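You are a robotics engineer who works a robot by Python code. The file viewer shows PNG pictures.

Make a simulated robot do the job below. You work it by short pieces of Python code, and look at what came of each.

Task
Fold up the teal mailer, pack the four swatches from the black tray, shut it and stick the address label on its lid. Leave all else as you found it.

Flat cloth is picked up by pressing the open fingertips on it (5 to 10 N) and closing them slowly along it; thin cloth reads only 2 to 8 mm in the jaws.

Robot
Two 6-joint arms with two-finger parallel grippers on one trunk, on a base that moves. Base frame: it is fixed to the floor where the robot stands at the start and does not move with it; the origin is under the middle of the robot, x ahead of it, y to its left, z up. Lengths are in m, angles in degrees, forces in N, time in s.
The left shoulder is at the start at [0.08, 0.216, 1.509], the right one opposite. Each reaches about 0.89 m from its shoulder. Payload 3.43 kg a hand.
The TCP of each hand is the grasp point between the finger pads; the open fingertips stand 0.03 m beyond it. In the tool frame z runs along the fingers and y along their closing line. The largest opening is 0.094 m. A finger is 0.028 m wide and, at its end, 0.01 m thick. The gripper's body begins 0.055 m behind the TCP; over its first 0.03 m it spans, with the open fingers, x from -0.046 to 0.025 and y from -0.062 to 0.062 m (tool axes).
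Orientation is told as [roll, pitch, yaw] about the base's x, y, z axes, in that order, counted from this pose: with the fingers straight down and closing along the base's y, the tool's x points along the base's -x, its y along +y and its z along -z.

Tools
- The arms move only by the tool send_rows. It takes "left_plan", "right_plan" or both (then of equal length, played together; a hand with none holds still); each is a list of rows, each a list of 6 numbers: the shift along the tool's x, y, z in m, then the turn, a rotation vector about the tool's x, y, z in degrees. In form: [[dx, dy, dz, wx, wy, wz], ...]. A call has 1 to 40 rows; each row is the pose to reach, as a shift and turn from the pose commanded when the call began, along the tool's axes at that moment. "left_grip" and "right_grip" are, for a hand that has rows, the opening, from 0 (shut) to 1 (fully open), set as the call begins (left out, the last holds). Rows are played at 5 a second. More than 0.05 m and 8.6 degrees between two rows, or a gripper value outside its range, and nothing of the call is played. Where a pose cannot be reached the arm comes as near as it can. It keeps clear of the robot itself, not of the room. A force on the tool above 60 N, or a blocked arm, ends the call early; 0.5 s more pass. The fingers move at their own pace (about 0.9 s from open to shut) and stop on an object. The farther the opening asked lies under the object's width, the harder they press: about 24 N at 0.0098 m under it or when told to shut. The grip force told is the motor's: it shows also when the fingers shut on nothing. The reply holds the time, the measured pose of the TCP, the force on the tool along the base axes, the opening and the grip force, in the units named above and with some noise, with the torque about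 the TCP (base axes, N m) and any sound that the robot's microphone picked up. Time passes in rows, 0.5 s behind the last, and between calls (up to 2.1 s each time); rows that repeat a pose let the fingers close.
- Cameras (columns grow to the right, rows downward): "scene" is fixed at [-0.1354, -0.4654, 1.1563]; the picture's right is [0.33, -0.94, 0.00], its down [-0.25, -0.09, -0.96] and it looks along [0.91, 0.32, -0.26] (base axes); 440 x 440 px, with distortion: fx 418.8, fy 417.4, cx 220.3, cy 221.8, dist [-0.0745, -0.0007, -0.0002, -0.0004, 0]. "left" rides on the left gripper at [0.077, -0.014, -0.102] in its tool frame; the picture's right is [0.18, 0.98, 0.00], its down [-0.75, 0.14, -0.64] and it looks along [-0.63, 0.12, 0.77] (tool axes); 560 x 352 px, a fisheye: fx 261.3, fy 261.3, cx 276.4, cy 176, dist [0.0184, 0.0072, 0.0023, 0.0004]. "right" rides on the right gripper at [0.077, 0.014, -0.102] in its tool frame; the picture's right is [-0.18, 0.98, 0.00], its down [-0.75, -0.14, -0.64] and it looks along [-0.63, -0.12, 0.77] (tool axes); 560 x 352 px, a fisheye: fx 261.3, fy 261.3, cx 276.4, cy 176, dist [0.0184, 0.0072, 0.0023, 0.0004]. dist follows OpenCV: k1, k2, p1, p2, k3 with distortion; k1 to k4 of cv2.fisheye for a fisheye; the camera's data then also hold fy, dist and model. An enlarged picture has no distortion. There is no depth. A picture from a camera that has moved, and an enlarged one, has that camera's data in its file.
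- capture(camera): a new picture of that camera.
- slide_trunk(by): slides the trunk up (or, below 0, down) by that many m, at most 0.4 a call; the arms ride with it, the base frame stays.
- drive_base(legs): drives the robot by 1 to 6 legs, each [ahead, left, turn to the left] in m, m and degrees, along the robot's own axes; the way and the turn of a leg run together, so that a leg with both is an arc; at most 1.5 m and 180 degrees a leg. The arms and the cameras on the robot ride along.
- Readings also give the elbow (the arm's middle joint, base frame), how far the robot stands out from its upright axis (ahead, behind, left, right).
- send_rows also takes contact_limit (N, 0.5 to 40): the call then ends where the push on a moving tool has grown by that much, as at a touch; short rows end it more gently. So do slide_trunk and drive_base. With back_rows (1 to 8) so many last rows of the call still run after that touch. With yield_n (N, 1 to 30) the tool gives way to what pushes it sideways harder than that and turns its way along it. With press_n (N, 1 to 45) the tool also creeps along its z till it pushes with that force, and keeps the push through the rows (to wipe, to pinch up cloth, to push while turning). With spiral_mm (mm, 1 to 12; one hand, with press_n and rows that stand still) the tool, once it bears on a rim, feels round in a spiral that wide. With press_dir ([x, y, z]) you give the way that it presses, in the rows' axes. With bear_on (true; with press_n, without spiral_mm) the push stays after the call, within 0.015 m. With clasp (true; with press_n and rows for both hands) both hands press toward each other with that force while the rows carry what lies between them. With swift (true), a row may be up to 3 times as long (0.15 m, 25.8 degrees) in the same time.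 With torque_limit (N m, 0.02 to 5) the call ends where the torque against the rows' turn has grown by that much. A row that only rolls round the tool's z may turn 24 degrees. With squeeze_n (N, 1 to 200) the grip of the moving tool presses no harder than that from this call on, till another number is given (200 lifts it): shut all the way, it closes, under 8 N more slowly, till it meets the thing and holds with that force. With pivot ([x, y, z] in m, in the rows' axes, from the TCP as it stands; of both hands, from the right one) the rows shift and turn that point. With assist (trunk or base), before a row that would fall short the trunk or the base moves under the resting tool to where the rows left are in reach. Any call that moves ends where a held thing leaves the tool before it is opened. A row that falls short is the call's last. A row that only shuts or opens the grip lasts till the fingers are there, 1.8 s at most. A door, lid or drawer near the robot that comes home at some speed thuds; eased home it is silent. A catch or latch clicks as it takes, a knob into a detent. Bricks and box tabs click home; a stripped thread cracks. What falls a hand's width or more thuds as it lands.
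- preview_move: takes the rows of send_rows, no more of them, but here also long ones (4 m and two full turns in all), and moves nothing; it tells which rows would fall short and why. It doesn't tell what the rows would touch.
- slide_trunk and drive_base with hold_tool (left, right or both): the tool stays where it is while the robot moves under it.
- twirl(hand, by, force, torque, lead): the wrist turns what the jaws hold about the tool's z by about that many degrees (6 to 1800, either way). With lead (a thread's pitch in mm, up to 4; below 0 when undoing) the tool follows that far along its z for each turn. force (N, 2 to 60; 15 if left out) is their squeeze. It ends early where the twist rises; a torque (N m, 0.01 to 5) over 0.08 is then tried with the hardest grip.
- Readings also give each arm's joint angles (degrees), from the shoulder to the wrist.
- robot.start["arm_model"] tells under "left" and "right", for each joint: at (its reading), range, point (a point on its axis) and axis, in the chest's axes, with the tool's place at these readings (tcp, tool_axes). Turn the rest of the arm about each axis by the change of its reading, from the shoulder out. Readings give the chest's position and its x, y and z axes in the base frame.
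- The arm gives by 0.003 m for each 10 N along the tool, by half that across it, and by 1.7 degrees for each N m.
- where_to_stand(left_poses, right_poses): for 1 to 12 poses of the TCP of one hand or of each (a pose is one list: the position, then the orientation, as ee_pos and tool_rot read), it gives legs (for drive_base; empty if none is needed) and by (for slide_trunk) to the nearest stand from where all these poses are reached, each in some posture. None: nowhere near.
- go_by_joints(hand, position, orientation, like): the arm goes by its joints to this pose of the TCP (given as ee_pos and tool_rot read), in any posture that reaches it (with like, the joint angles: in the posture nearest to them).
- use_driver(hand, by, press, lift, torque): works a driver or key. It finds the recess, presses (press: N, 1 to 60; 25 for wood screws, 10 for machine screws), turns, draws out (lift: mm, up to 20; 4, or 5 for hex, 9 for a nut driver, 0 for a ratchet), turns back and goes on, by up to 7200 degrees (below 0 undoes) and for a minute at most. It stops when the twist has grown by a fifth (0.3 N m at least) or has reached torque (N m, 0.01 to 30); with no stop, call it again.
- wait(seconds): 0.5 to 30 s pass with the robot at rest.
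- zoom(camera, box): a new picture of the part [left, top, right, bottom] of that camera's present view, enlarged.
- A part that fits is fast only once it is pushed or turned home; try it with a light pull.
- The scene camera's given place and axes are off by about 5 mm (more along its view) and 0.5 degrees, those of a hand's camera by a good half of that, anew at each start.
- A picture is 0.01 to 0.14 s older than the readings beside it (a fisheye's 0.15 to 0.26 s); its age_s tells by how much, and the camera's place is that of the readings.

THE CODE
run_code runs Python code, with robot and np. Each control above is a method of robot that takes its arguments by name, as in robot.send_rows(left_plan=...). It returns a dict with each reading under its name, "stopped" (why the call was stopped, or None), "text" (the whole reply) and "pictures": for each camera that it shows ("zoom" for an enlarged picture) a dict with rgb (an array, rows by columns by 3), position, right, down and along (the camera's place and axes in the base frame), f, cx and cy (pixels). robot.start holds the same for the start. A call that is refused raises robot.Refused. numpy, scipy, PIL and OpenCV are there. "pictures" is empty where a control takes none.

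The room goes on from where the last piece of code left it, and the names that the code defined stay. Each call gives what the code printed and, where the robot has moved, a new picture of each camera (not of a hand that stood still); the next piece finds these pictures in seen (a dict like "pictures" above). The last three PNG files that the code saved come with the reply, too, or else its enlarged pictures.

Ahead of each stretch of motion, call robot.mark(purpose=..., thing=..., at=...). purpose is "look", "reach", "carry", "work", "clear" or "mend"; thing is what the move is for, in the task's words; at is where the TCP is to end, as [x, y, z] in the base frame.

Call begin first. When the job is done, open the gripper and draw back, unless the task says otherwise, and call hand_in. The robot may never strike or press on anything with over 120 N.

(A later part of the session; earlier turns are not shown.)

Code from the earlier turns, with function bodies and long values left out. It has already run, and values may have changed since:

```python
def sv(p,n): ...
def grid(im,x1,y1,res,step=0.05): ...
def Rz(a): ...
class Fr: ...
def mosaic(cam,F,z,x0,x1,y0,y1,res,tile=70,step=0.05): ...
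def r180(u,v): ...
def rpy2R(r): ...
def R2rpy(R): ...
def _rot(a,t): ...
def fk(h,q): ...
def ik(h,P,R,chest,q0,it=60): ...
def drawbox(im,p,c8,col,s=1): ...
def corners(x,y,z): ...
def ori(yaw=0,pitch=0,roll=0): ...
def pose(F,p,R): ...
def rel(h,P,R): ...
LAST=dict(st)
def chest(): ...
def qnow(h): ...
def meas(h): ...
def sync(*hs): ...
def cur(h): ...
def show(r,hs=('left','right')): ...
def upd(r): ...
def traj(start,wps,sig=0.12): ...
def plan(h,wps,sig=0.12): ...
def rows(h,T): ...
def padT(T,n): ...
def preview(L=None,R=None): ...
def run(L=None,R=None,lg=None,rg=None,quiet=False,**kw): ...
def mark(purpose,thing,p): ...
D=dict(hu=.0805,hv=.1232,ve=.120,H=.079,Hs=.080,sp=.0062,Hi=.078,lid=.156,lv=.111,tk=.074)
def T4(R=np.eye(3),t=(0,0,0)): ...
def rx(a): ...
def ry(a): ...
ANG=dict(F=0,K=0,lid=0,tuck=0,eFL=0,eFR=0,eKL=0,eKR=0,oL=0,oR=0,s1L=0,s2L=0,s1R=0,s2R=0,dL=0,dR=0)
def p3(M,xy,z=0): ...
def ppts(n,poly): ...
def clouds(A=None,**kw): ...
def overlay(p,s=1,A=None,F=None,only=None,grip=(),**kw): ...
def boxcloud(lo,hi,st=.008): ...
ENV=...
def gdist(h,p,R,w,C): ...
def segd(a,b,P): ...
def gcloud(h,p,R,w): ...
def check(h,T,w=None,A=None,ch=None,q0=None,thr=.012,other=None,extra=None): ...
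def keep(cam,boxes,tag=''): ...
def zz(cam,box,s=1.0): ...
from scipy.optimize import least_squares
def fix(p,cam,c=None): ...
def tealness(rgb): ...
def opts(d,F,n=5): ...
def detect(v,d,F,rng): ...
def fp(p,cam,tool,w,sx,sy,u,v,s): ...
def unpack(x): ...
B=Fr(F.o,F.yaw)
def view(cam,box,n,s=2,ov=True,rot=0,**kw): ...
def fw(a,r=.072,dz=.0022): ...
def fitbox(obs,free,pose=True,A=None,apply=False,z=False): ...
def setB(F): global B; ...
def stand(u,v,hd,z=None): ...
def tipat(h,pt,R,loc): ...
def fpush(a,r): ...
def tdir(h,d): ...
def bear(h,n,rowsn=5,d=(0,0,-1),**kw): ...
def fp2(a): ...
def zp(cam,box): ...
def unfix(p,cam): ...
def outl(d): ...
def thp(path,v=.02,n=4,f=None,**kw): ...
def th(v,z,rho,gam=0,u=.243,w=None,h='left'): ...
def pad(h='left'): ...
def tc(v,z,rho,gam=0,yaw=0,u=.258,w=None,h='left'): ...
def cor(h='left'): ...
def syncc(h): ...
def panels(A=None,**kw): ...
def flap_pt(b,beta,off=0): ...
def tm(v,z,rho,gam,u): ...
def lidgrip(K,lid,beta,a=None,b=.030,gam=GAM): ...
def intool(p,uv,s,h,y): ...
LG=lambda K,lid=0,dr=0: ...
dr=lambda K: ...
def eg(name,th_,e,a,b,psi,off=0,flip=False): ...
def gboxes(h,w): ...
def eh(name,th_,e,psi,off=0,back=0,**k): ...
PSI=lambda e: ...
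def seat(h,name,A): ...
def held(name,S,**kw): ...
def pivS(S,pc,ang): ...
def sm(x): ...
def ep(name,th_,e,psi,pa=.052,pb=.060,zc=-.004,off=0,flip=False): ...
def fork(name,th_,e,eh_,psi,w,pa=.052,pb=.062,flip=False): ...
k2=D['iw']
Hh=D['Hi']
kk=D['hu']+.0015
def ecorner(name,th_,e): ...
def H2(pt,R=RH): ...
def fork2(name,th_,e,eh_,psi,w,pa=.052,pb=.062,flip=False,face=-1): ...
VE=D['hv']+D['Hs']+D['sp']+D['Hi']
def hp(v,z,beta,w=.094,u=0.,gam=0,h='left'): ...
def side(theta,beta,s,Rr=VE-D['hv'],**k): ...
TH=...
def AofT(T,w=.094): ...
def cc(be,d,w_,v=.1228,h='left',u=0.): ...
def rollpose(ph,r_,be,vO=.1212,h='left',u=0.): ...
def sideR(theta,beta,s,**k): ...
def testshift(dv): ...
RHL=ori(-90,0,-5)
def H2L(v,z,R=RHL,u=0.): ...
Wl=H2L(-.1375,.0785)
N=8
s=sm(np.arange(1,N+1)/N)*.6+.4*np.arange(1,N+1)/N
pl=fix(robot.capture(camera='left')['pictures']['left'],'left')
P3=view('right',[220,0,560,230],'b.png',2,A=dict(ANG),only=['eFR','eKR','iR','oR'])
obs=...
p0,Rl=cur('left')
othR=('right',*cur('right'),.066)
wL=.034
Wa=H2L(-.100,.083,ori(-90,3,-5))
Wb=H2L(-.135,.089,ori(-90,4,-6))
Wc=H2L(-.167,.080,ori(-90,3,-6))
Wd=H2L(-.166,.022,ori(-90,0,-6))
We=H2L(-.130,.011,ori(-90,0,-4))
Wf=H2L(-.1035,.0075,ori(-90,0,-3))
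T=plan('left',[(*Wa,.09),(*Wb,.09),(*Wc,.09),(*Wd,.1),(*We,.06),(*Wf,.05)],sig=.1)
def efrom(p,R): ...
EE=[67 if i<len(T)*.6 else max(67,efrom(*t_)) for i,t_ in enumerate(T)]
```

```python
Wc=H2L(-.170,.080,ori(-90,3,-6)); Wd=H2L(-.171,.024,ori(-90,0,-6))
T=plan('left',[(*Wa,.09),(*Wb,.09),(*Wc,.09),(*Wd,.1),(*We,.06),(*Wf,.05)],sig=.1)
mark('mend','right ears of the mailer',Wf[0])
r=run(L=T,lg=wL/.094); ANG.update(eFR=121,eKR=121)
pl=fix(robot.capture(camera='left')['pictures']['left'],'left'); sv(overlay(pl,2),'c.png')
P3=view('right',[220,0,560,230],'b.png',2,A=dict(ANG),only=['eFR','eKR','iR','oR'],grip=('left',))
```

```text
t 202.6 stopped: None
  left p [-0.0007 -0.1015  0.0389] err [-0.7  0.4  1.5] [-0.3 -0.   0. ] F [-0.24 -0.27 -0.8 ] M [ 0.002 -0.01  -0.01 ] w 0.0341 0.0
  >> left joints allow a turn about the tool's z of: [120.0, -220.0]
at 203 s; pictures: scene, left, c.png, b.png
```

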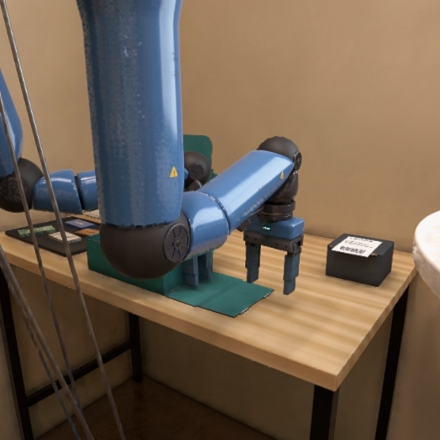

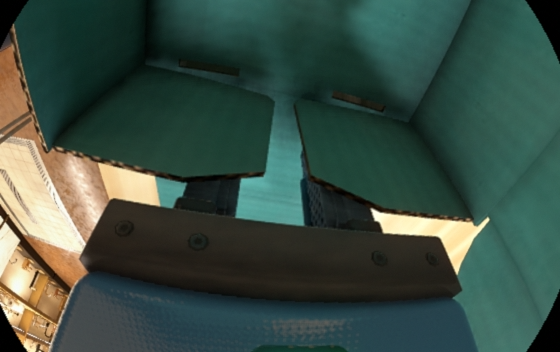

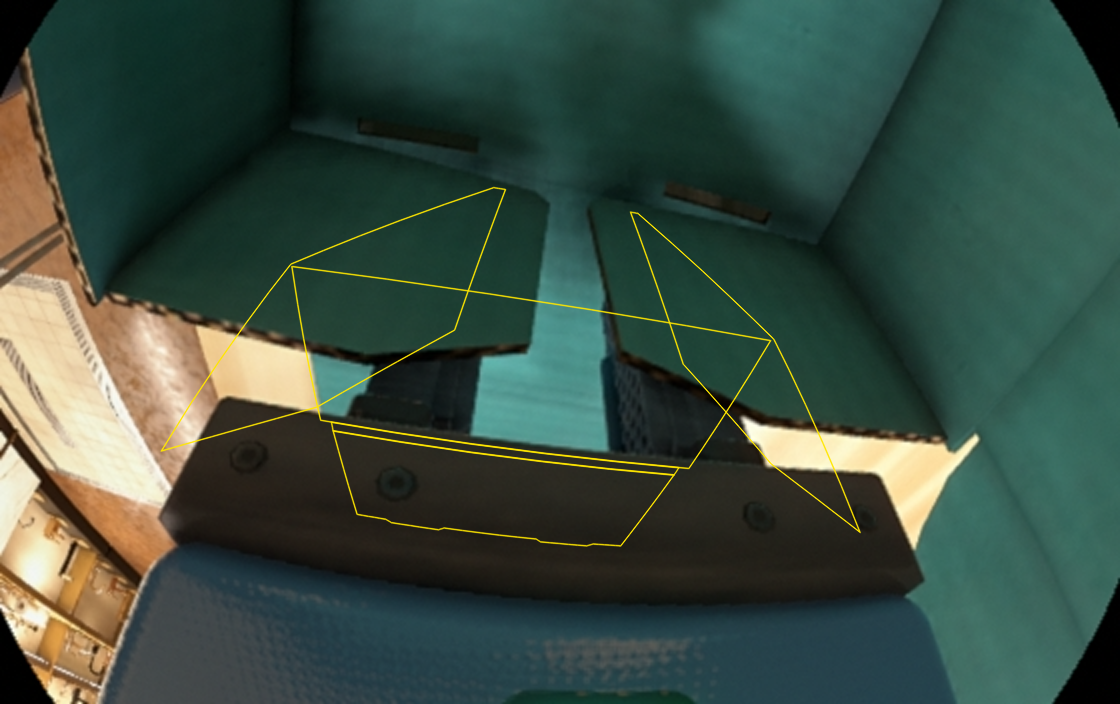

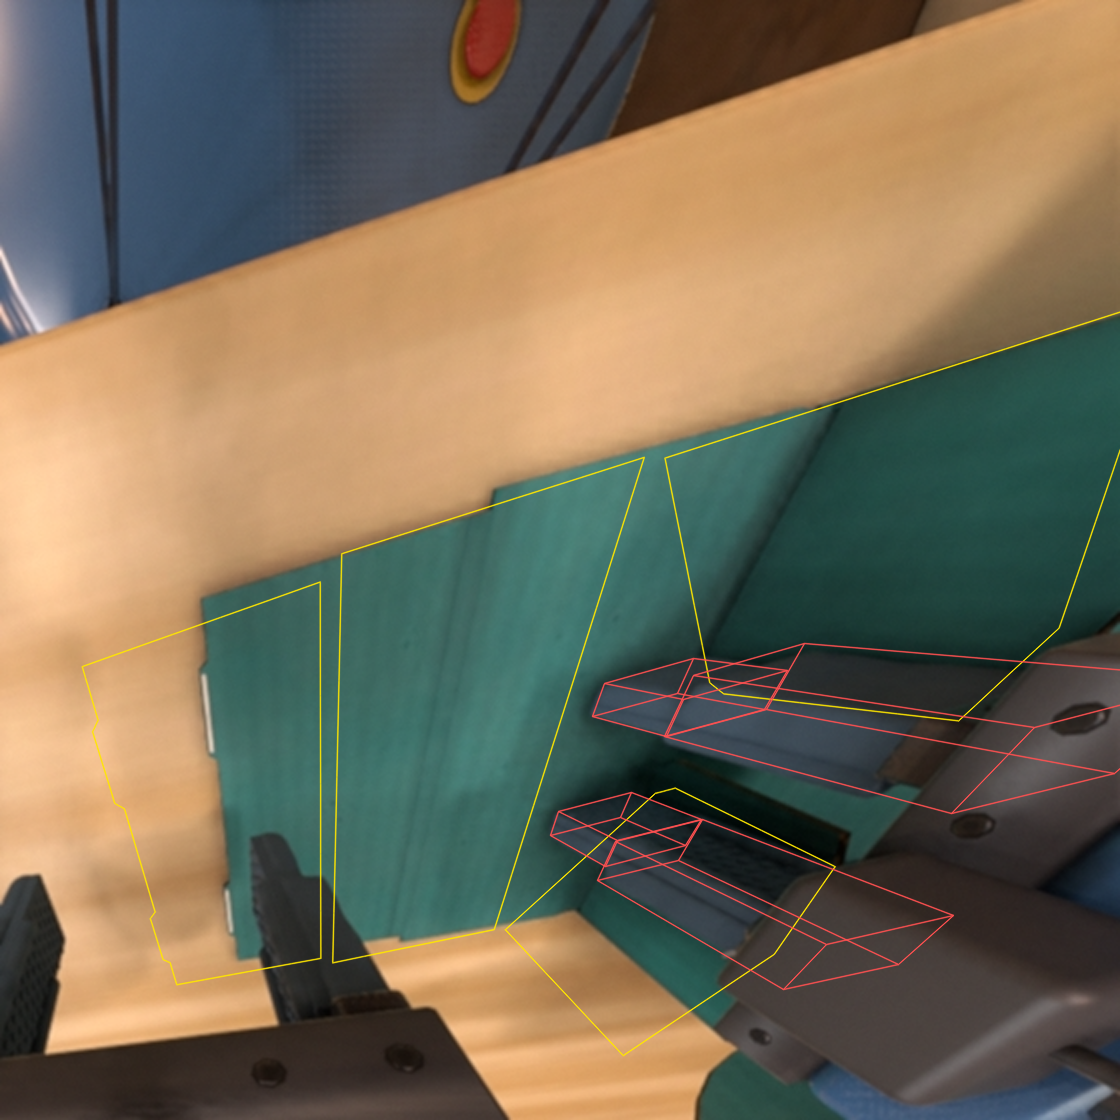

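```python
setB(Fr(B.w([0,.037,0]),B.yaw))
obs=[(P3,2,'iR',(-k2,-Hh,.0015),(202,598)),(P3,2,'iR',(k2,-Hh,.0015),(239,958)),(P3,2,'oR',(-kk,-D['Hs'],.0015),(494,490)),(P3,2,'oR',(kk,-D['Hs'],.0015),(400,941)),(P3,2,'oR',(kk,-.001,.0015),(576,911)),
     (pl,2,'eFR',(-.0598,-.0745),(526,350)),(pl,2,'eKR',(.0598,-.0745),(622,357)),(pl,2,'F',(-D['H'],-D['ve']),(97,299))]
F_,A_=fitbox(obs,['eFR','eKR'],A=dict(ANG,eFR=88,eKR=88),apply=True)
print(B.o,B.yaw,cur('left')[0],cur('right')[0])
P1=view('scene',[70,200,310,340],'a.png',2.5,A=dict(ANG))
print(ENV['tray'].min(0),ENV['card'].min(0))
```

```text
shift [5.5 0.5] yaw -2.86 {'eFR': np.float64(89.4), 'eKR': np.float64(90.9)} res [ 0.9 -1.   0.1  1.3  1.4 -0.7  1.   1.2 -1.9  1.7 -1.8 -0.5  0.1  0.1 -2.3  2.1]
[ 0.65488814 -0.01275652  0.79997018] -16.56896736791292 [ 0.00150954 -0.13957178  0.03745889] [-0.00301963 -0.31487926  0.07542982]
[-0.09914642  0.20124786  0.00022869] [0.22372302 0.1371412  0.00022869]
at 203 s; pictures: a.png
```

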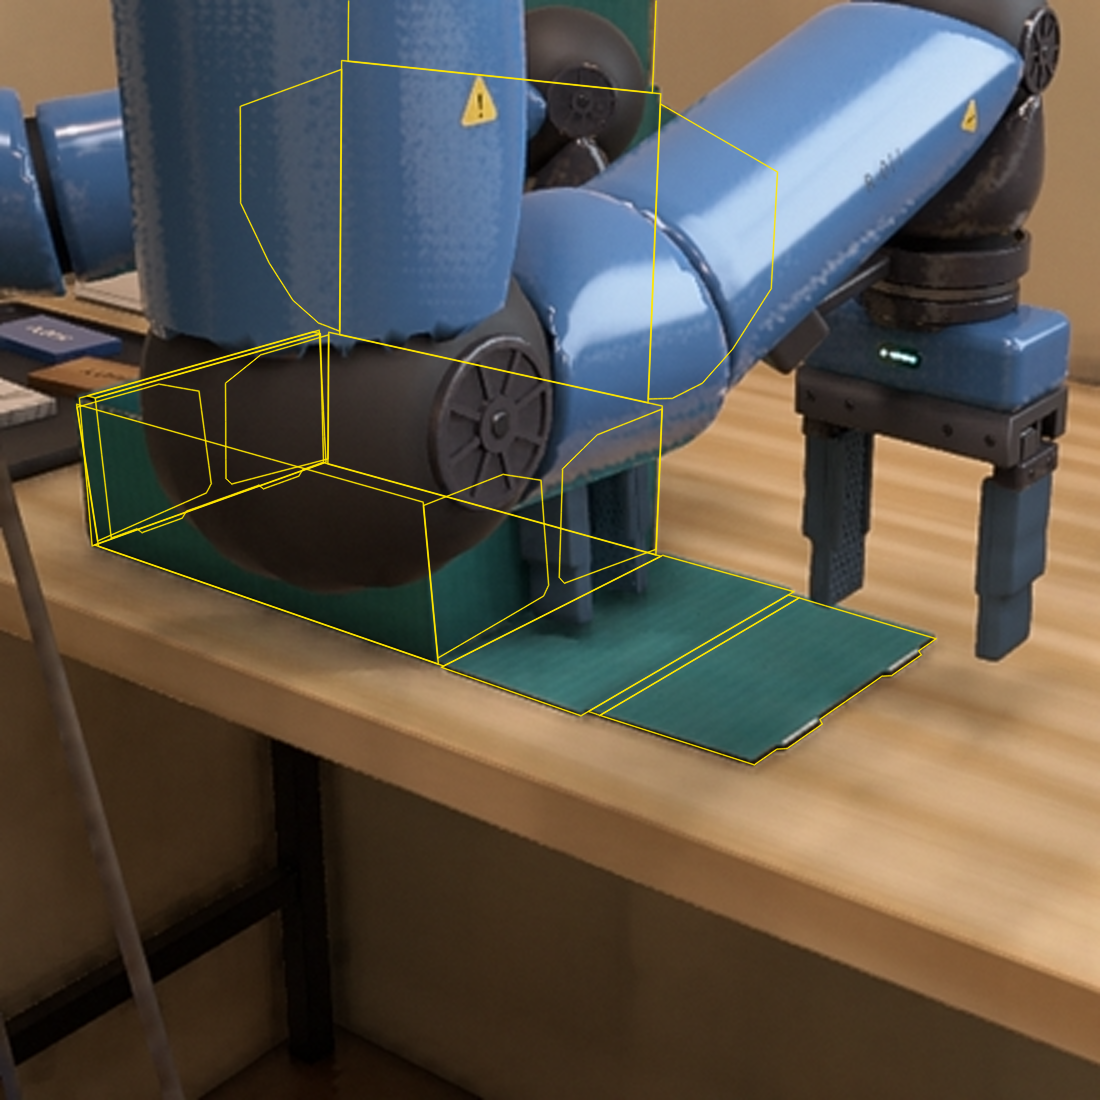

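```python
sync('left','right')
gR=tc(-.312,.0003,0,0,3,u=.0135,h='right'); print(gR[0])
TRr=plan('right',[(gR[0]+[0,-.006,.012],gR[1],.09),(*gR,.04)],sig=.1)
Wf=H2L(-.1030,.0060,ori(-90,0,-3))
TL=[cur('left')]*len(TRr)+plan('left',[(*Wf,.04)],sig=.1)
check('right',TRr,w=.094,other=('left',*cur('left'),.034),thr=.005)
mark('reach','right side of the mailer',gR[0])
r=run(R=TRr,rg=1)
if np.array(LAST['right_force'])[2]>2.5:
    mark('work','right ears of the mailer',Wf[0])
    r=run(L=TL[len(TRr):]); ANG.update(eFR=121,eKR=121)
pl=fix(robot.capture(camera='left')['pictures']['left'],'left'); sv(overlay(pl,2),'c.png')
P3=view('right',[220,0,560,230],'b.png',2,A=dict(ANG),only=['eFR','eKR','iR','oR'],grip=('left',))
```

```text
[-0.00244129 -0.26577095  0.0303    ]
right 7 rows; ik err 0.0001 qmin [ -10.   -6.  104.    0. -105.    3.] qmax [ -1.  -5. 112.   2. -99.   8.] maxstep 2.0
   near: iR/tip+1 -1@6, desk/tip+1 0@6, desk/tip-1 0@6, sR/tip+1 3@6, other/body 21@6, other/fin+1 23@6, other/body2 35@6
t 204.4 stopped: None
  right p [-0.0022 -0.2685  0.0316] err [ 0.2 -2.8  1.3] [ 0.2 -0.2 -0.1] F [-0.2  -0.37  6.4 ] M [0.242 0.062 0.01 ] w 0.0937 0.1
  >> right joints allow a turn about the tool's z of: [160.0, -180.0]
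t 206.1 stopped: None
  left p [ 0.0013 -0.1003  0.036 ] err [1.3 1.1 0.1] [0.6 0.  0.2] F [ 0.17 -1.62  0.5 ] M [ 0.06   0.008 -0.03 ] w 0.0341 0.1
  >> left joints allow a turn about the tool's z of: [110.0, -230.0]
at 206 s; pictures: scene, right, left, c.png, b.png
```

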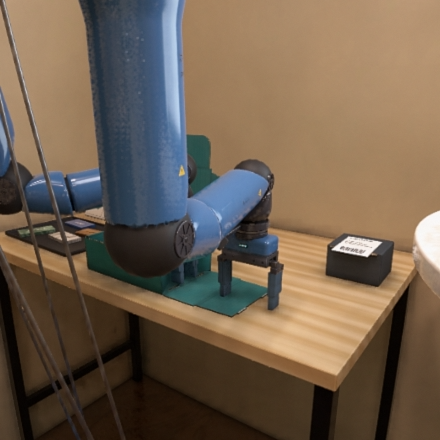

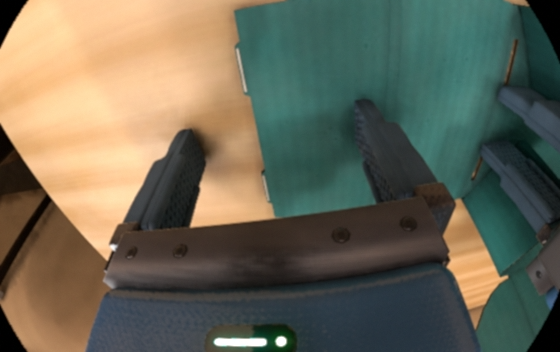

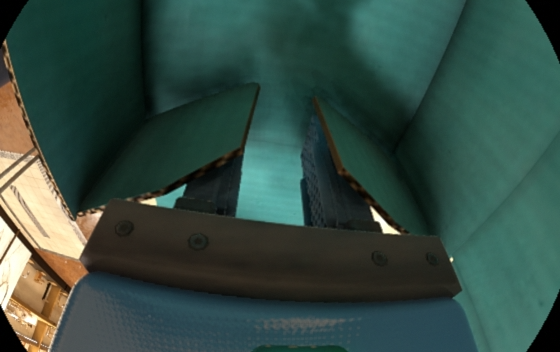

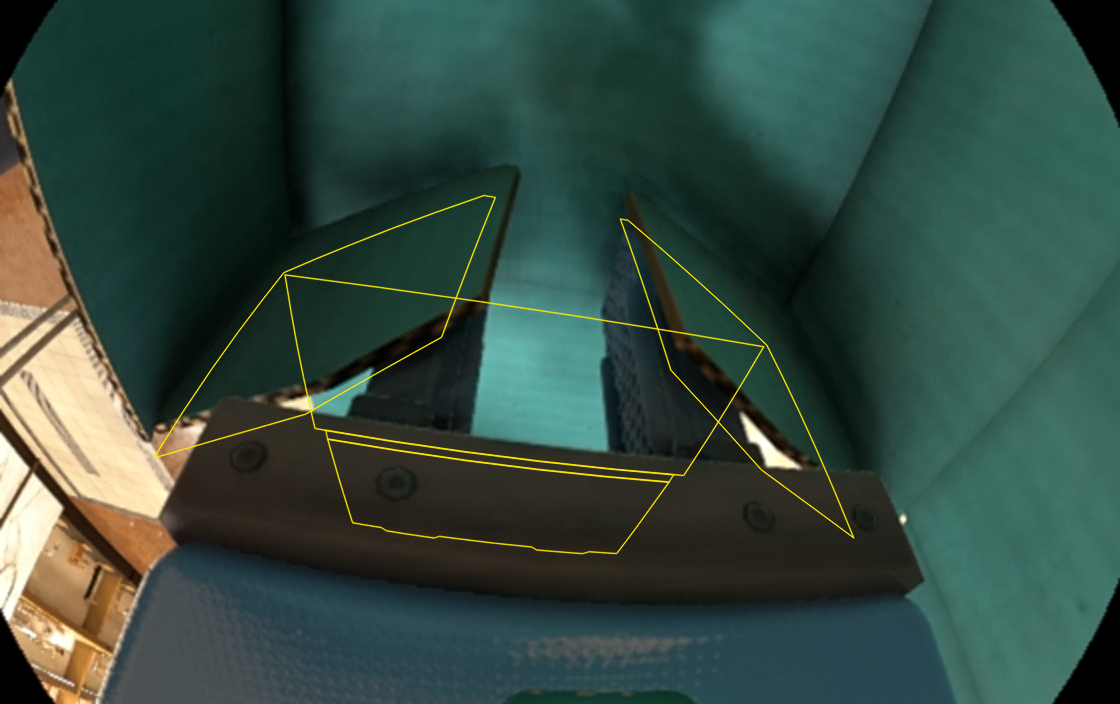

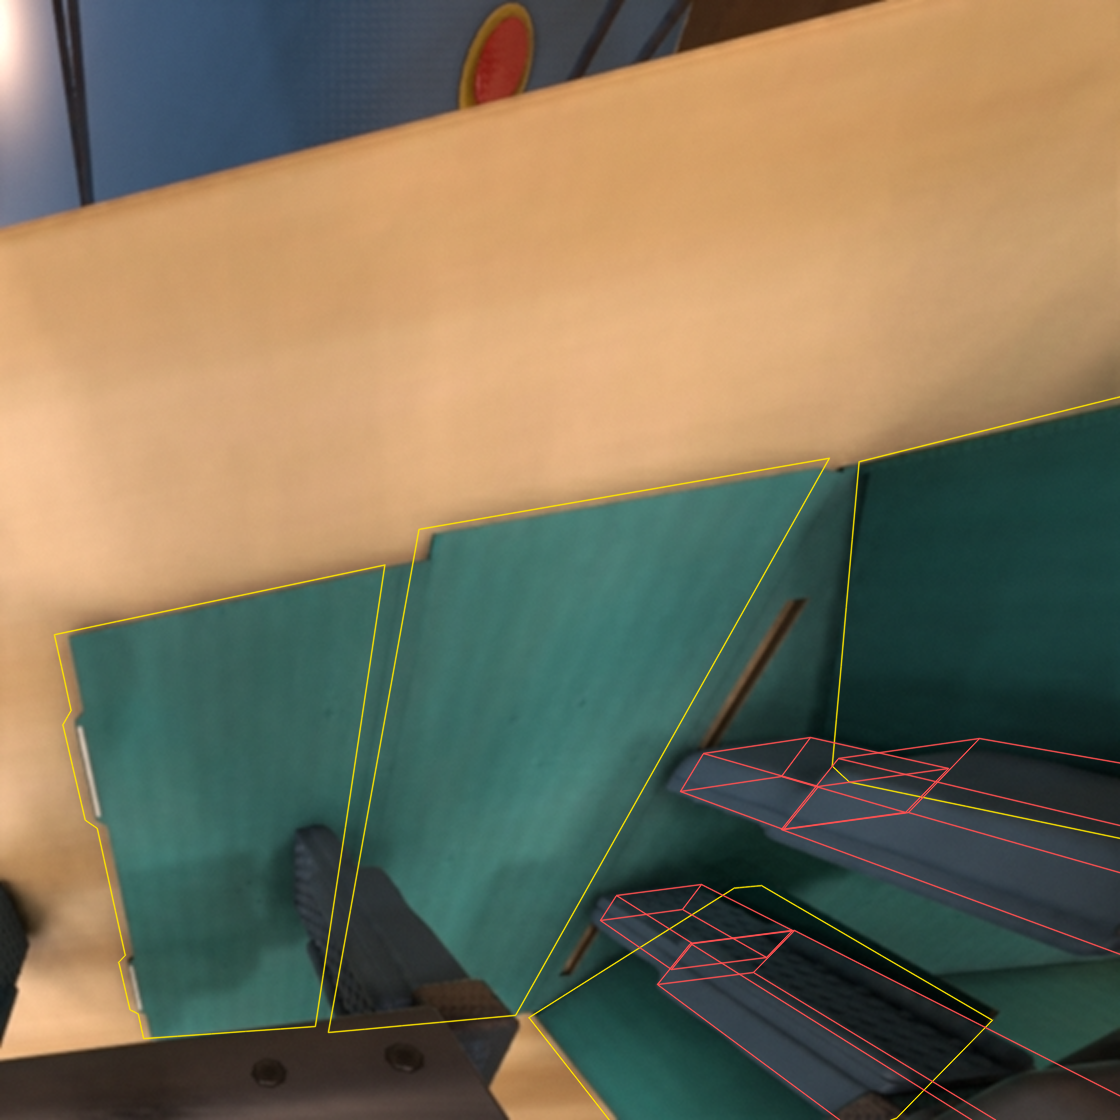

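```python
obs=[(P3,2,'iR',(-k2,-Hh,.0015),(69,636)),(P3,2,'iR',(k2,-Hh,.0015),(149,1037)),(P3,2,'oR',(-kk,-D['Hs'],.0015),(433,534)),(P3,2,'oR',(kk,-.001,.0015),(519,1014))]
F_,A_=fitbox(obs,[],apply=True)
sync('left'); p0,Rl=cur('left'); print(p0)
tg=H2L(-.1035,.003,ori(-90,0,-3),u=0.)
T=[(p0+(tg[0]-p0)*x,tg[1]) for x in (.6,1,1,1,1,1)]
mark('work','teal mailer',tg[0])
r=run(L=T,press_n=22,press_dir=tdir('left',(0,0,-1)),bear_on=True)
if LAST['left_force'][2]>15:
    syncc('right'); p1,Rr=cur('right')
    g0=tc(-(VE+.0035),.0012,2.4,0,3,u=.0135,h='right')
    T=plan('right',[(p1+[0,.002,.009],Rr,.04),(g0[0]+[0,-.002,.006],g0[1],.05),(*g0,.025)],sig=.08)
    check('right',T,w=.094,other=('left',*cur('left'),.034),thr=.005)
    mark('reach','right side of the mailer',g0[0])
    r=run(R=T); print(cor('right'))
P3=view('right',[120,0,560,260],'b.png',2,A=dict(ANG),only=['eFR','eKR','iR','oR'],grip=('right',))
```

```text
shift [0.3 3. ] yaw -0.14 {} res [-0.6 -0.8  0.2  1.1  0.3 -1.   0.7  1.2]
[ 0.00125041 -0.10334689  0.03602982]
t 207.5 stopped: None
  left p [ 0.0005 -0.104   0.0333] err [ 0.5 -2.1  0.4] [ 0.1 -0.3 -0.2] F [-0.25 -0.91 21.3 ] M [0.302 0.143 0.02 ] w 0.0337 0.1
  >> left joints allow a turn about the tool's z of: [110.0, -230.0]
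right 7 rows; ik err 0.0001 qmin [ -14.   -5.  103.   -0. -100.    8.] qmax [-10.  -4. 105.   2. -98.  12.] maxstep 1.0
   near: desk/tip-1 1@6, iR/tip+1 2@0, desk/tip+1 3@0, iR/tip-1 4@6, oR/tip+1 4@6, other/fin+1 31@6, other/body 31@6
t 209.9 stopped: None
  right p [-0.0015 -0.2375  0.0329] err [ 0.9  1.2 -0.2] [-0.   0.6 -0.2] F [-0.45 -0.24 -0.4 ] M [ 0.012 -0.007  0.02 ] w 0.0942 0.1
  >> right joints allow a turn about the tool's z of: [160.0, -180.0]
[array([ 0.0139, -0.2826,  0.0008]), array([-0.0131, -0.2839,  0.0011])]
at 210 s; pictures: scene, right, b.png
```

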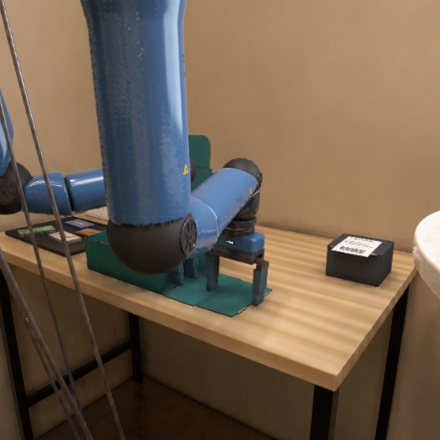

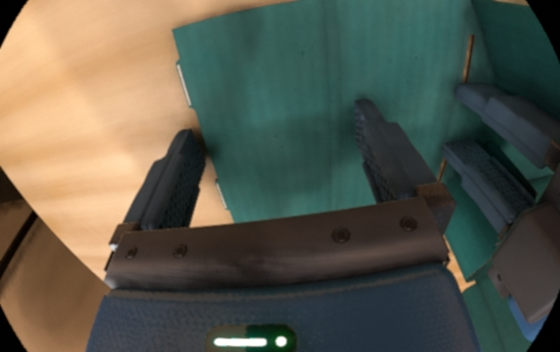

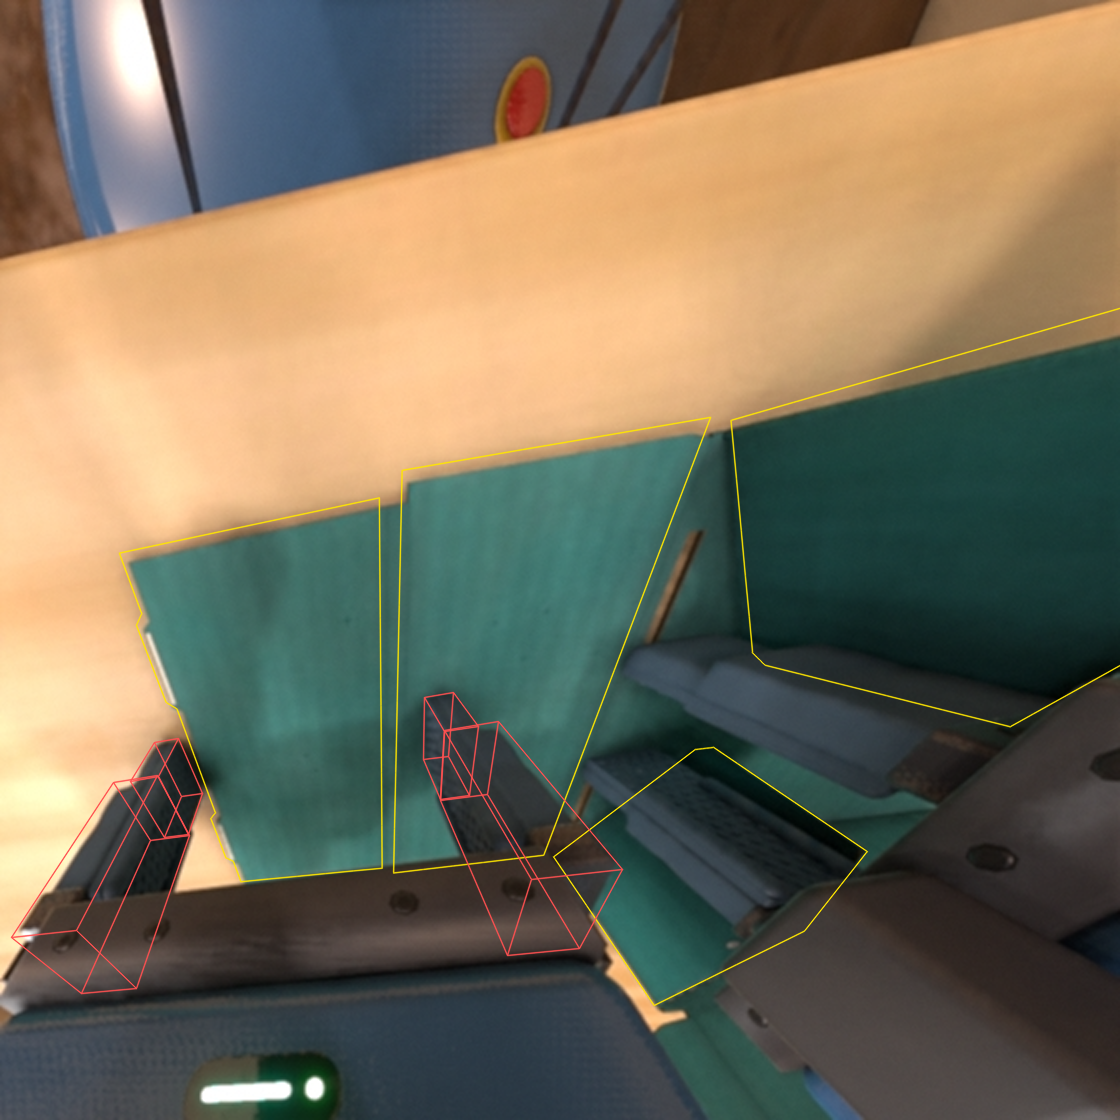

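```python
sync('right')
mark('work','right side of the mailer',tc(-VE+.003,.02,31,20,0,u=.0135,h='right')[0])
r=bear('right',9,5,(0,.85,-.53)); print(cor('right'))
syncc('right'); c=cor('right')[0]; v0=c[1]+.0008; u0=c[0]
if abs(LAST['right_force'][1])>4:
    T=[tc(v0-a*.55,z,rho,gam,yaw,u=u0,h='right') for a,z,rho,gam,yaw in TH]
    r=run(R=T,press_n=5,press_dir=tdir('right',(0,1,0)),bear_on=True); show(r,('left',)); print(cor('right'))
P2=view('scene',[160,235,290,335],'c.png',2,A=dict(ANG,oR=8))
P3=view('right',[100,0,520,260],'a.png',1.5,A=dict(ANG,oR=8),grip=('right',),only=['eFR','eKR','base','iR','oR','dR'])
```

```text
t 211.2 stopped: None
  right p [-0.0029 -0.2328  0.0322] err [-1.4  4.7 -0.7] [-0.7 -0.3  0. ] F [-0.13 -4.43  4.8 ] M [-0.334 -0.069 -0.07 ] w 0.0942 0.1
  >> right joints allow a turn about the tool's z of: [150.0, -180.0]
[array([ 0.0127, -0.2783,  0.0008]), array([-0.0143, -0.2796,  0.0009])]
t 213.2 stopped: None
  right p [-0.0099 -0.2457  0.0639] err [ 0.3  1.9 -0.5] [-0.4 -0.3 -0.3] F [-0.67 -2.29  0.3 ] M [-0.114 -0.003 -0.02 ] w 0.0942 0.0
  >> right joints allow a turn about the tool's z of: [170.0, -170.0]
t 213.2 stopped: None
  left p [ 0.0006 -0.1036  0.0332] err [ 0.1  0.3 -0.1] [ 0.2  0.2 -0. ] F [-0.52 -0.36 21.1 ] M [0.329 0.12  0.06 ] w 0.0337 0.0
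  >> right joints allow a turn about the tool's z of: [170.0, -170.0]
[array([ 0.0131, -0.2743,  0.0198]), array([-0.0122, -0.2695,  0.0117])]
at 213 s; pictures: scene, right, c.png, a.png
```

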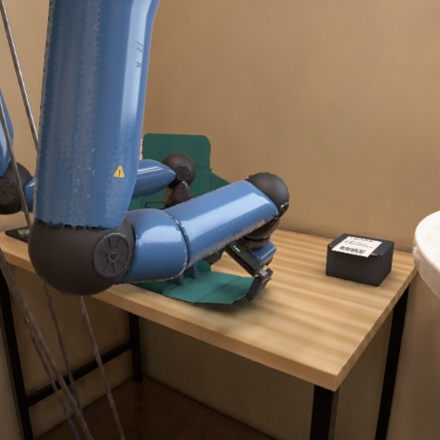

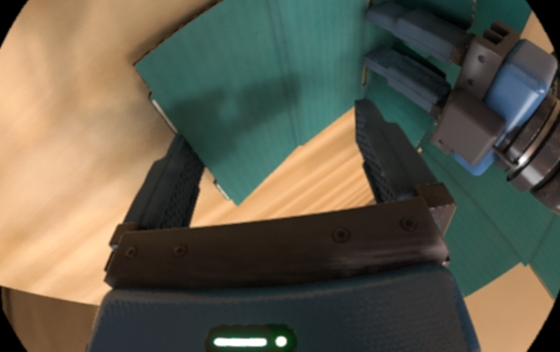

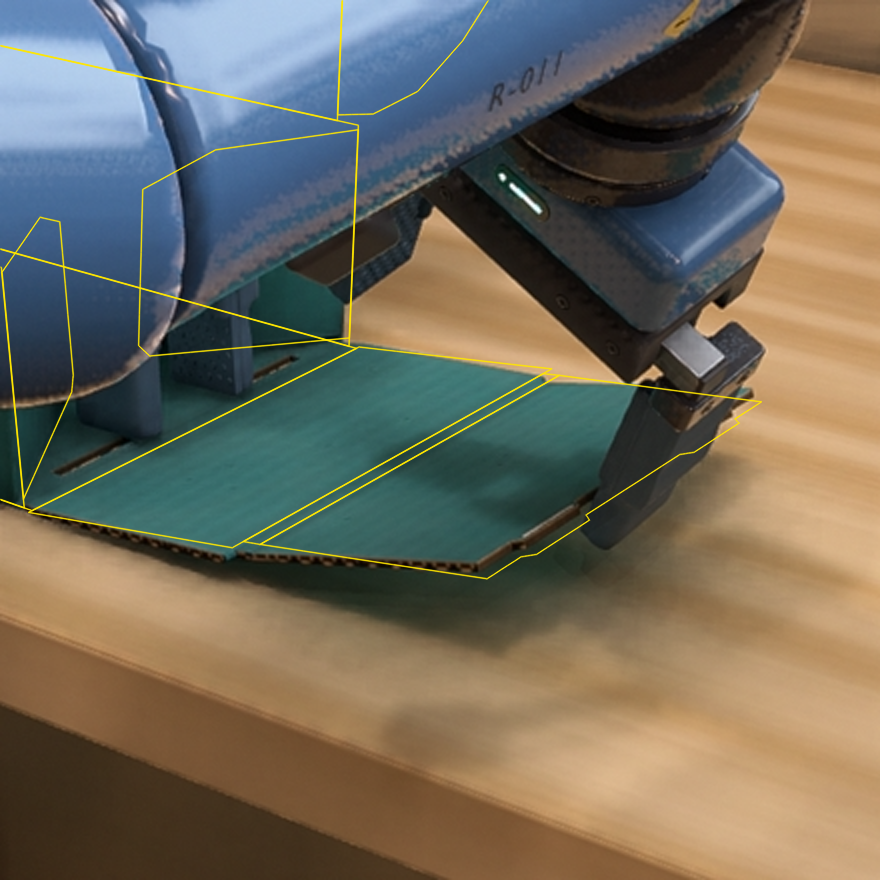

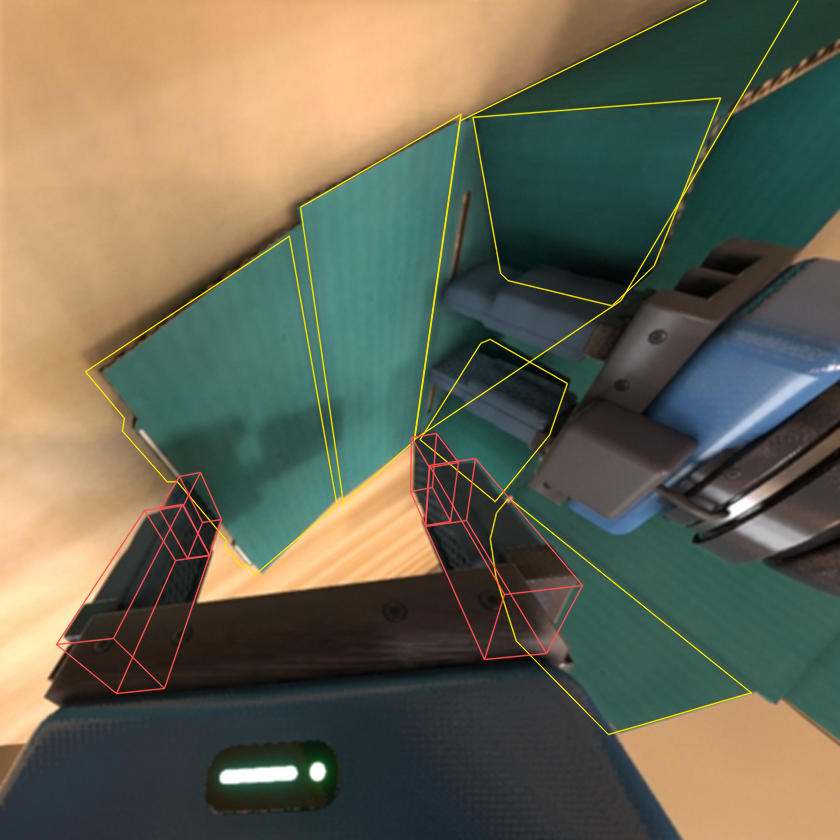

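```python
syncc('right'); p0,Rr=cur('right'); othL=('left',B.l(meas('left')[0]),B.R.T@meas('left')[1],.034)
KS=np.array([(9.3,59,.009,20),(14,49,.010,17),(20,39,.013,13),(26,31,.019,10),(31,26,.028,8),(34,27,.041,7)])
g=sideR(*KS[0,:3],gam=20,u=.001); d0=p0-g[0]; print(d0)
N=12; s=np.arange(1,N+1)/N; x=(sm(s)*.45+.55*s)*(len(KS)-1)
KK=np.stack([np.interp(x,np.arange(len(KS)),KS[:,j]) for j in range(4)],1)
T=[sideR(a,b,c_,gam=d,u=.001) for a,b,c_,d in KK]; T=[(p+d0*(1-.6*sm(xx/2.5)),R) for (p,R),xx in zip(T,x)]
q=check('right',T,w=.094,A=lambda i:dict(ANG,oR=KK[i,0]-2,s1R=3,s2R=3),other=othL,thr=.012)
AG=dict(ANG,oR=50,s1R=4.5,s2R=4.5); M=panels(AG)['iR'][0]
RG=hp(0,0,59,gam=7,h='right')[1]; pG=p3(M,np.array([[-.003,-(Hh-.0135)]]))[0]+d0*.4*[0,1,1]; print(T[-1][0],pG)
Tg=traj(T[-1],[(pG,RG,.05,38)],sig=.05); Tg+=[Tg[-1]]; print(len(Tg))
q=check('right',Tg[-1:],w=.007,A=AG,q0=q,other=othL,thr=.012)
check('right',Tg[:-1],w=.05,A=AG,q0=q,other=othL,thr=.0)
wL=.075; Ws=H2L(.1176,.0835,ori(-90,0,0))
pL,RL=othL[1],othL[2]
TL=traj((pL,RL),[(pL+[-.002,.002,.085],ori(-90,4,-4),.1),(np.array([-.006,.0,.127]),ori(-90,6,-3),.15),(Ws[0]+[-.002,-.004,.008],ori(-90,2,0),.15),(*Ws,.04)],sig=.11)
check('left',TL,w=.034,A=dict(AG,eFR=80,eKR=80),other=('right',pG,RG,.007),thr=.0)
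check('left',TL[-4:],w=wL,A=dict(AG,eFR=80,eKR=80),thr=.02)
preview(R=T+Tg)
```

```text
[-0.0006463   0.00222374 -0.00251931]
right 12 rows; ik err 0.0001 qmin [  7. -18. 103.  34. -99.  -5.] qmax [ 19.  -9. 114.  64. -79.  -1.] maxstep 5.0
   near: iR/tip-1 2@11, iR/fin-1 5@7, desk/tip-1 10@0, other/tip+1 29@11
[-0.0029146  -0.22402953  0.12089858] [-0.003      -0.20536561  0.11822238]
6
right 1 rows; ik err 0.0000 qmin [ -3.  -9. 118.  30. -97.  13.] qmax [ -3.  -9. 118.  30. -97.  13.] maxstep 0
   near: iR/fin-1 3@0, iR/tip-1 3@0, iR/fin+1 4@0, iR/tip+1 4@0, other/tip+1 33@0
right 5 rows; ik err 0.0000 qmin [ -3. -10. 106.  30. -97.  -0.] qmax [ 13.  -9. 118.  59. -96.  13.] maxstep 8.0
   near: other/tip+1 14@4, other/fin+1 24@4
left 15 rows; ik err 0.0000 qmin [ -32.   -4.   95.    0. -114.  -93.] qmax [  2.   4. 120.   2. -97. -59.] maxstep 5.0
   near: other/boss 31@0
left 4 rows; ik err 0.0000 qmin [  -3.   -3.  115.    0. -114.  -93.] qmax [   2.   -2.  119.    1. -112.  -88.] maxstep 4.0
   near: oL/tip+1 4@3, oL/tip-1 4@3, sL/tip+1 4@3, sL/tip-1 4@3, iL/tip+1 4@3, iL/tip-1 4@3, eKL/tip+1 7@3, eFL/tip-1 7@3
preview 18 every row is in reach
at 213 s; pictures: scene
```

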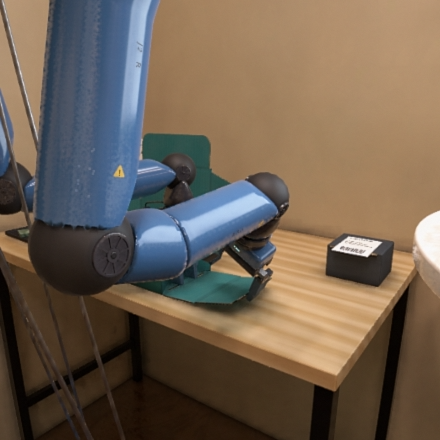

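```python
mark('work','right side of the mailer',pG)
r=run(R=T)
r=run(R=[T[-1]]+Tg[:-1],rg=0,squeeze_n=200); show(r,('left',)); ANG.update(AG)
P2=view('scene',[140,200,290,335],'c.png',2,A=dict(ANG))
P3=view('right',[100,0,520,260],'a.png',1.5,A=dict(ANG),only=['eFR','eKR','base','iR','oR','dR'])
```

```text
t 215.9 stopped: None
  right p [-0.0023 -0.2251  0.1206] err [ 0.6 -1.1 -0.3] [0.3 0.  0.7] F [-0.31 -0.72 -1.6 ] M [-0.073 -0.001  0.02 ] w 0.0942 0.1
  >> right joints allow a turn about the tool's z of: [170.0, -170.0]
t 218.6 stopped: None
  right p [-0.0027 -0.2131  0.1259] err [ 0.3 -7.7  7.7] [-0.3 -0.3  0.1] F [ -1.39 -17.64  16.9 ] M [-0.476 -0.049 -0.07 ] w 0.0068 23.5
  >> right joints allow a turn about the tool's z of: [160.0, -180.0]
t 218.6 stopped: None
  left p [-0.0004 -0.1037  0.0332] err [-0.9  0.2 -0.1] [ 0.6 -0.1 -0.1] F [ 1.24  5.59 24.3 ] M [ 0.512  0.206 -0.09 ] w 0.0332 0.2
  >> right joints allow a turn about the tool's z of: [160.0, -180.0]
at 219 s; pictures: scene, right, c.png, a.png
```

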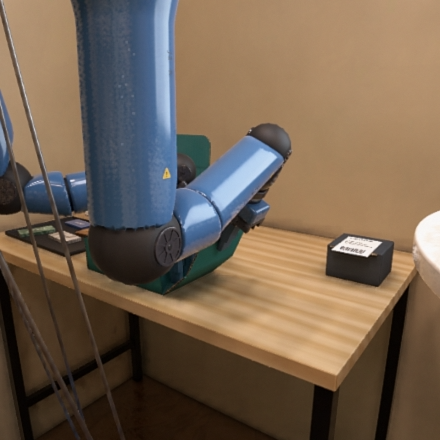

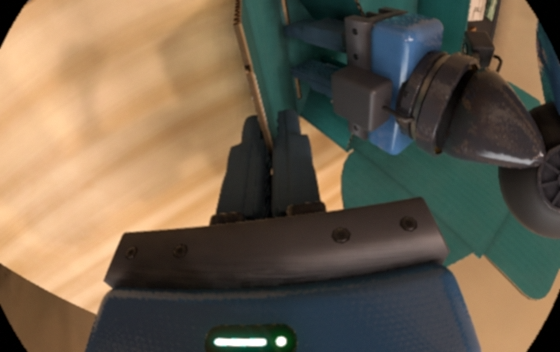

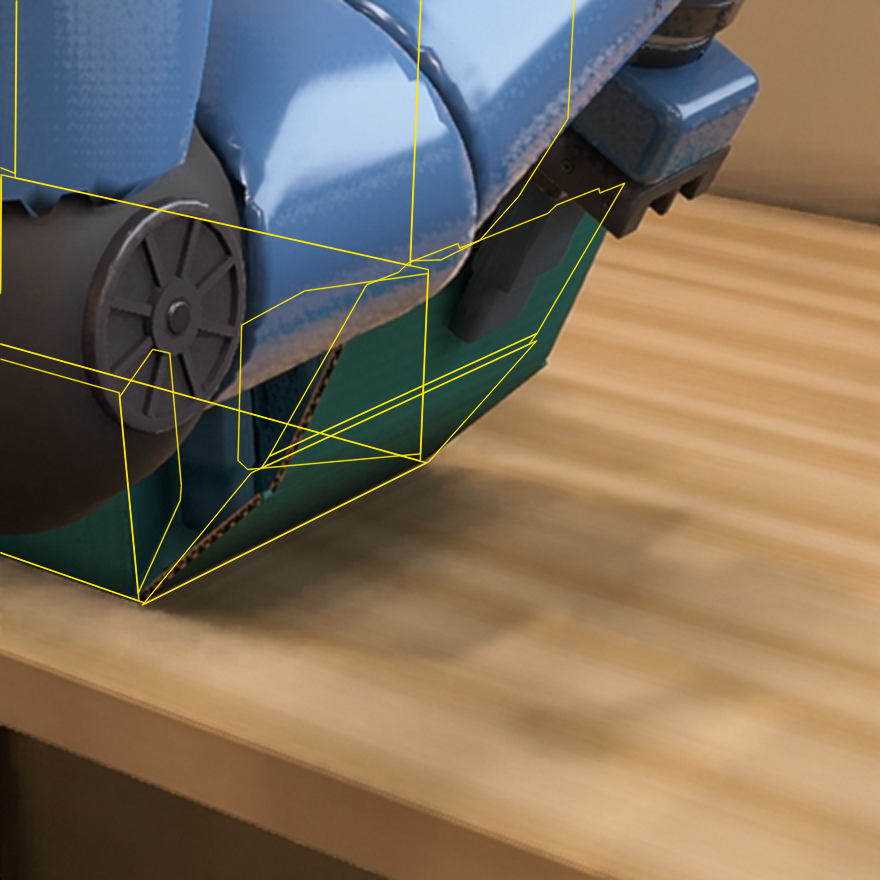

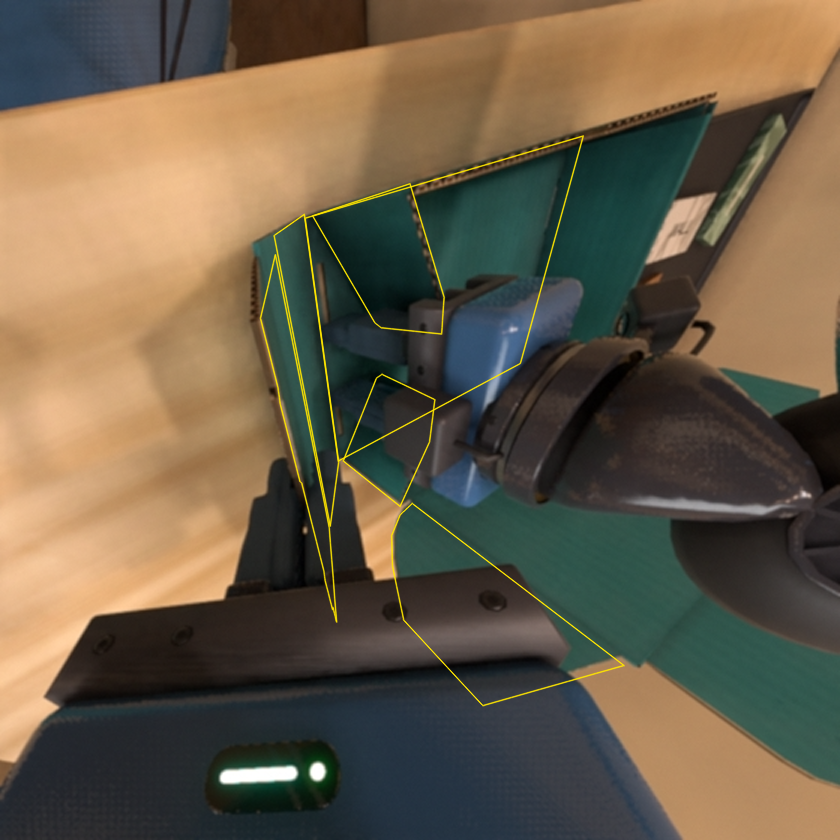

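```python
P,R=meas('right'); pm=B.l(P); Rm=B.R.T@R
be=np.degrees(np.arctan2(-Rm[2,2],Rm[1,2])); print(be)
def resid(x): 
    M=panels(ANG,oR=x[0],s1R=(be-x[0])/2,s2R=(be-x[0])/2)['iR'][0]; return [((pm-M[:3,3])@M[:3,2])*1000]
s_=least_squares(resid,[41.]); th0=s_.x[0]; A0=dict(ANG,oR=th0,s1R=(be-th0)/2,s2R=(be-th0)/2)
S=np.linalg.inv(panels(A0)['iR'][0])@T4(Rm,pm); print(th0,S[:3,3])
S[1,3]-=.0008
syncc('right'); print(cur('right')[0])
W1=held('iR',S,oR=46,s1R=6,s2R=6); W2=held('iR',S,oR=54,s1R=5,s2R=5); print(W1[0],W2[0])
T=plan('right',[(*W1,.025),(*W2,.03,20)],sig=.1)
check('right',T[-1:],w=.007,A=dict(ANG,oR=54,s1R=5,s2R=5),other=othL,thr=.0)
r=run(R=T); show(r,('left',)); ANG.update(oR=54,s1R=5,s2R=5)
P2=view('scene',[140,200,290,335],'c.png',1.5,A=dict(ANG))
```

```text
59.27782046075326
48.012714758684034 [-0.00266086 -0.07130962 -0.        ]
[-0.00201078 -0.20866934  0.12038458]
[-0.00266086 -0.21703867  0.12379846] [-0.00266086 -0.20145253  0.13490398]
right 1 rows; ik err 0.0000 qmin [  -7.   -7.  121.   25. -101.   18.] qmax [  -7.   -7.  121.   25. -101.   18.] maxstep 0
   near: other/tip+1 30@0, other/fin+1 38@0
t 220.5 stopped: None
  right p [-0.0028 -0.2     0.1375] err [-0.2  1.5  2.6] [-0.2  0.1 -0. ] F [ 0.48 -5.08  5.5 ] M [-0.124 -0.006  0.01 ] w 0.0068 23.3
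  >> right joints allow a turn about the tool's z of: [150.0, -190.0]
t 220.5 stopped: None
  left p [-0.0002 -0.1036  0.0333] err [-0.7  0.4  0. ] [ 0.3  0.1 -0.1] F [-0.53  4.54 21.1 ] M [ 0.457  0.148 -0.04 ] w 0.0335 0.0
  >> right joints allow a turn about the tool's z of: [150.0, -190.0]
at 221 s; pictures: scene, right, c.png
```

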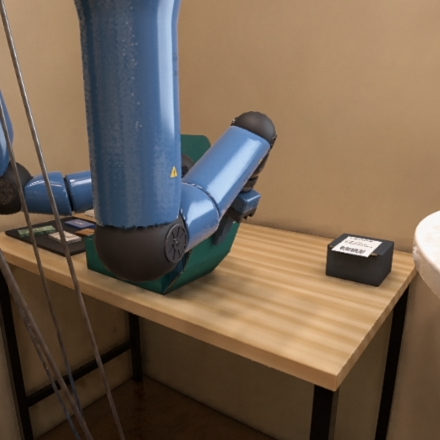

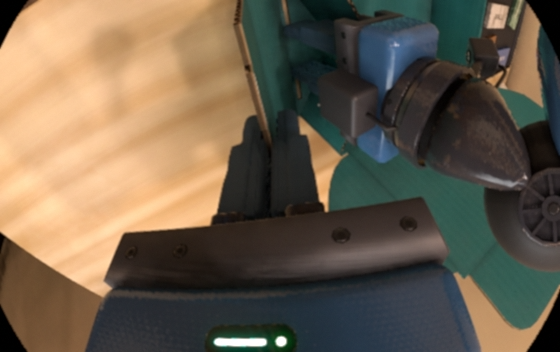

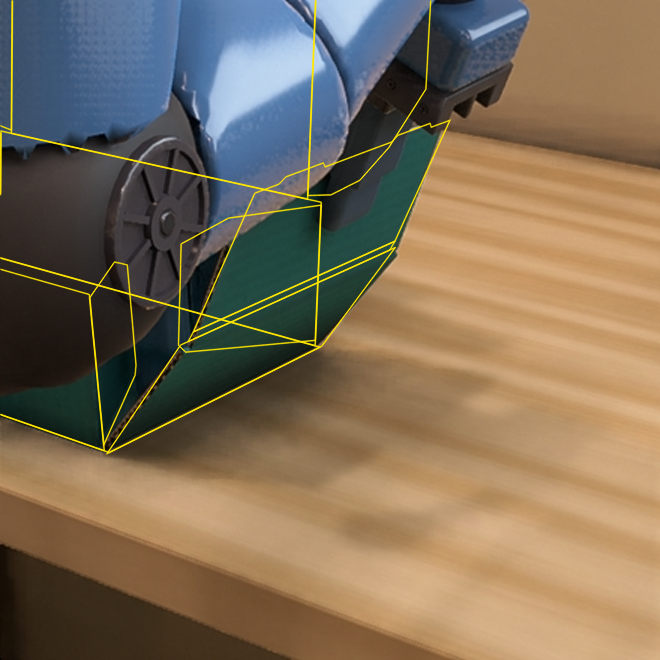

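```python
syncc('left'); pL,RL=cur('left'); pm=B.l(meas('left')[0])
RS=ori(-90,4,0); Ws=(tipat('left',[-.004,.1176,.083],RS,[0,-.022*np.sign(RS[0,1]),.03]),RS); print(Ws[0])
TL=traj((pL,RL),[(pm+[-.001,.001,.03],ori(-90,1,-3),.08),(pm+[-.002,.004,.088],ori(-90,4,-4),.1),(np.array([-.002,.0,.127]),ori(-90,6,-3),.15),(Ws[0]+[-.002,-.008,.009],ori(-90,5,0),.15),(*Ws,.04)],sig=.11)
othR=('right',B.l(meas('right')[0]),B.R.T@meas('right')[1],.007)
check('left',TL,w=.034,A=dict(ANG,eFR=80,eKR=80),other=othR,thr=.0)
mark('reach','left wall of the mailer',Ws[0])
r=run(L=TL); show(r,('right',)); ANG.update(eFR=80,eKR=80)
pl=fix(robot.capture(camera='left')['pictures']['left'],'left'); sv(overlay(pl,2),'a.png')
P3=view('right',[100,0,520,260],'b.png',1.5,A=dict(ANG),grip=('left',))
P2=view('scene',[70,200,290,335],'c.png',2,A=dict(ANG))
```

```text
[0.01585371 0.1176     0.11446156]
left 16 rows; ik err 0.0000 qmin [ -32.   -3.   94.    0. -110.  -93.] qmax [  2.   4. 119.   3. -96. -59.] maxstep 5.0
   near: base/tip-1 -0@0, base/tip+1 -0@0, other/boss 28@1
t 224.3 stopped: None
  left p [0.0164 0.1188 0.1107] err [ 0.6  1.2 -3.7] [-0.   0.3  0. ] F [-0.31  0.33  0.6 ] M [-0.02  -0.037  0.01 ] w 0.0339 0.0
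  >> left joints allow a turn about the tool's z of: [70.0, -260.0]
t 224.3 stopped: None
  right p [-0.0021 -0.1981  0.133 ] err [ 0.6  3.4 -1.9] [-0.   0.6  0.1] F [-0.15  0.16 -0.1 ] M [ 0.061  0.039 -0.01 ] w 0.0068 24.1
  >> left joints allow a turn about the tool's z of: [70.0, -260.0]
at 224 s; pictures: scene, right, left, a.png, b.png, c.png
```

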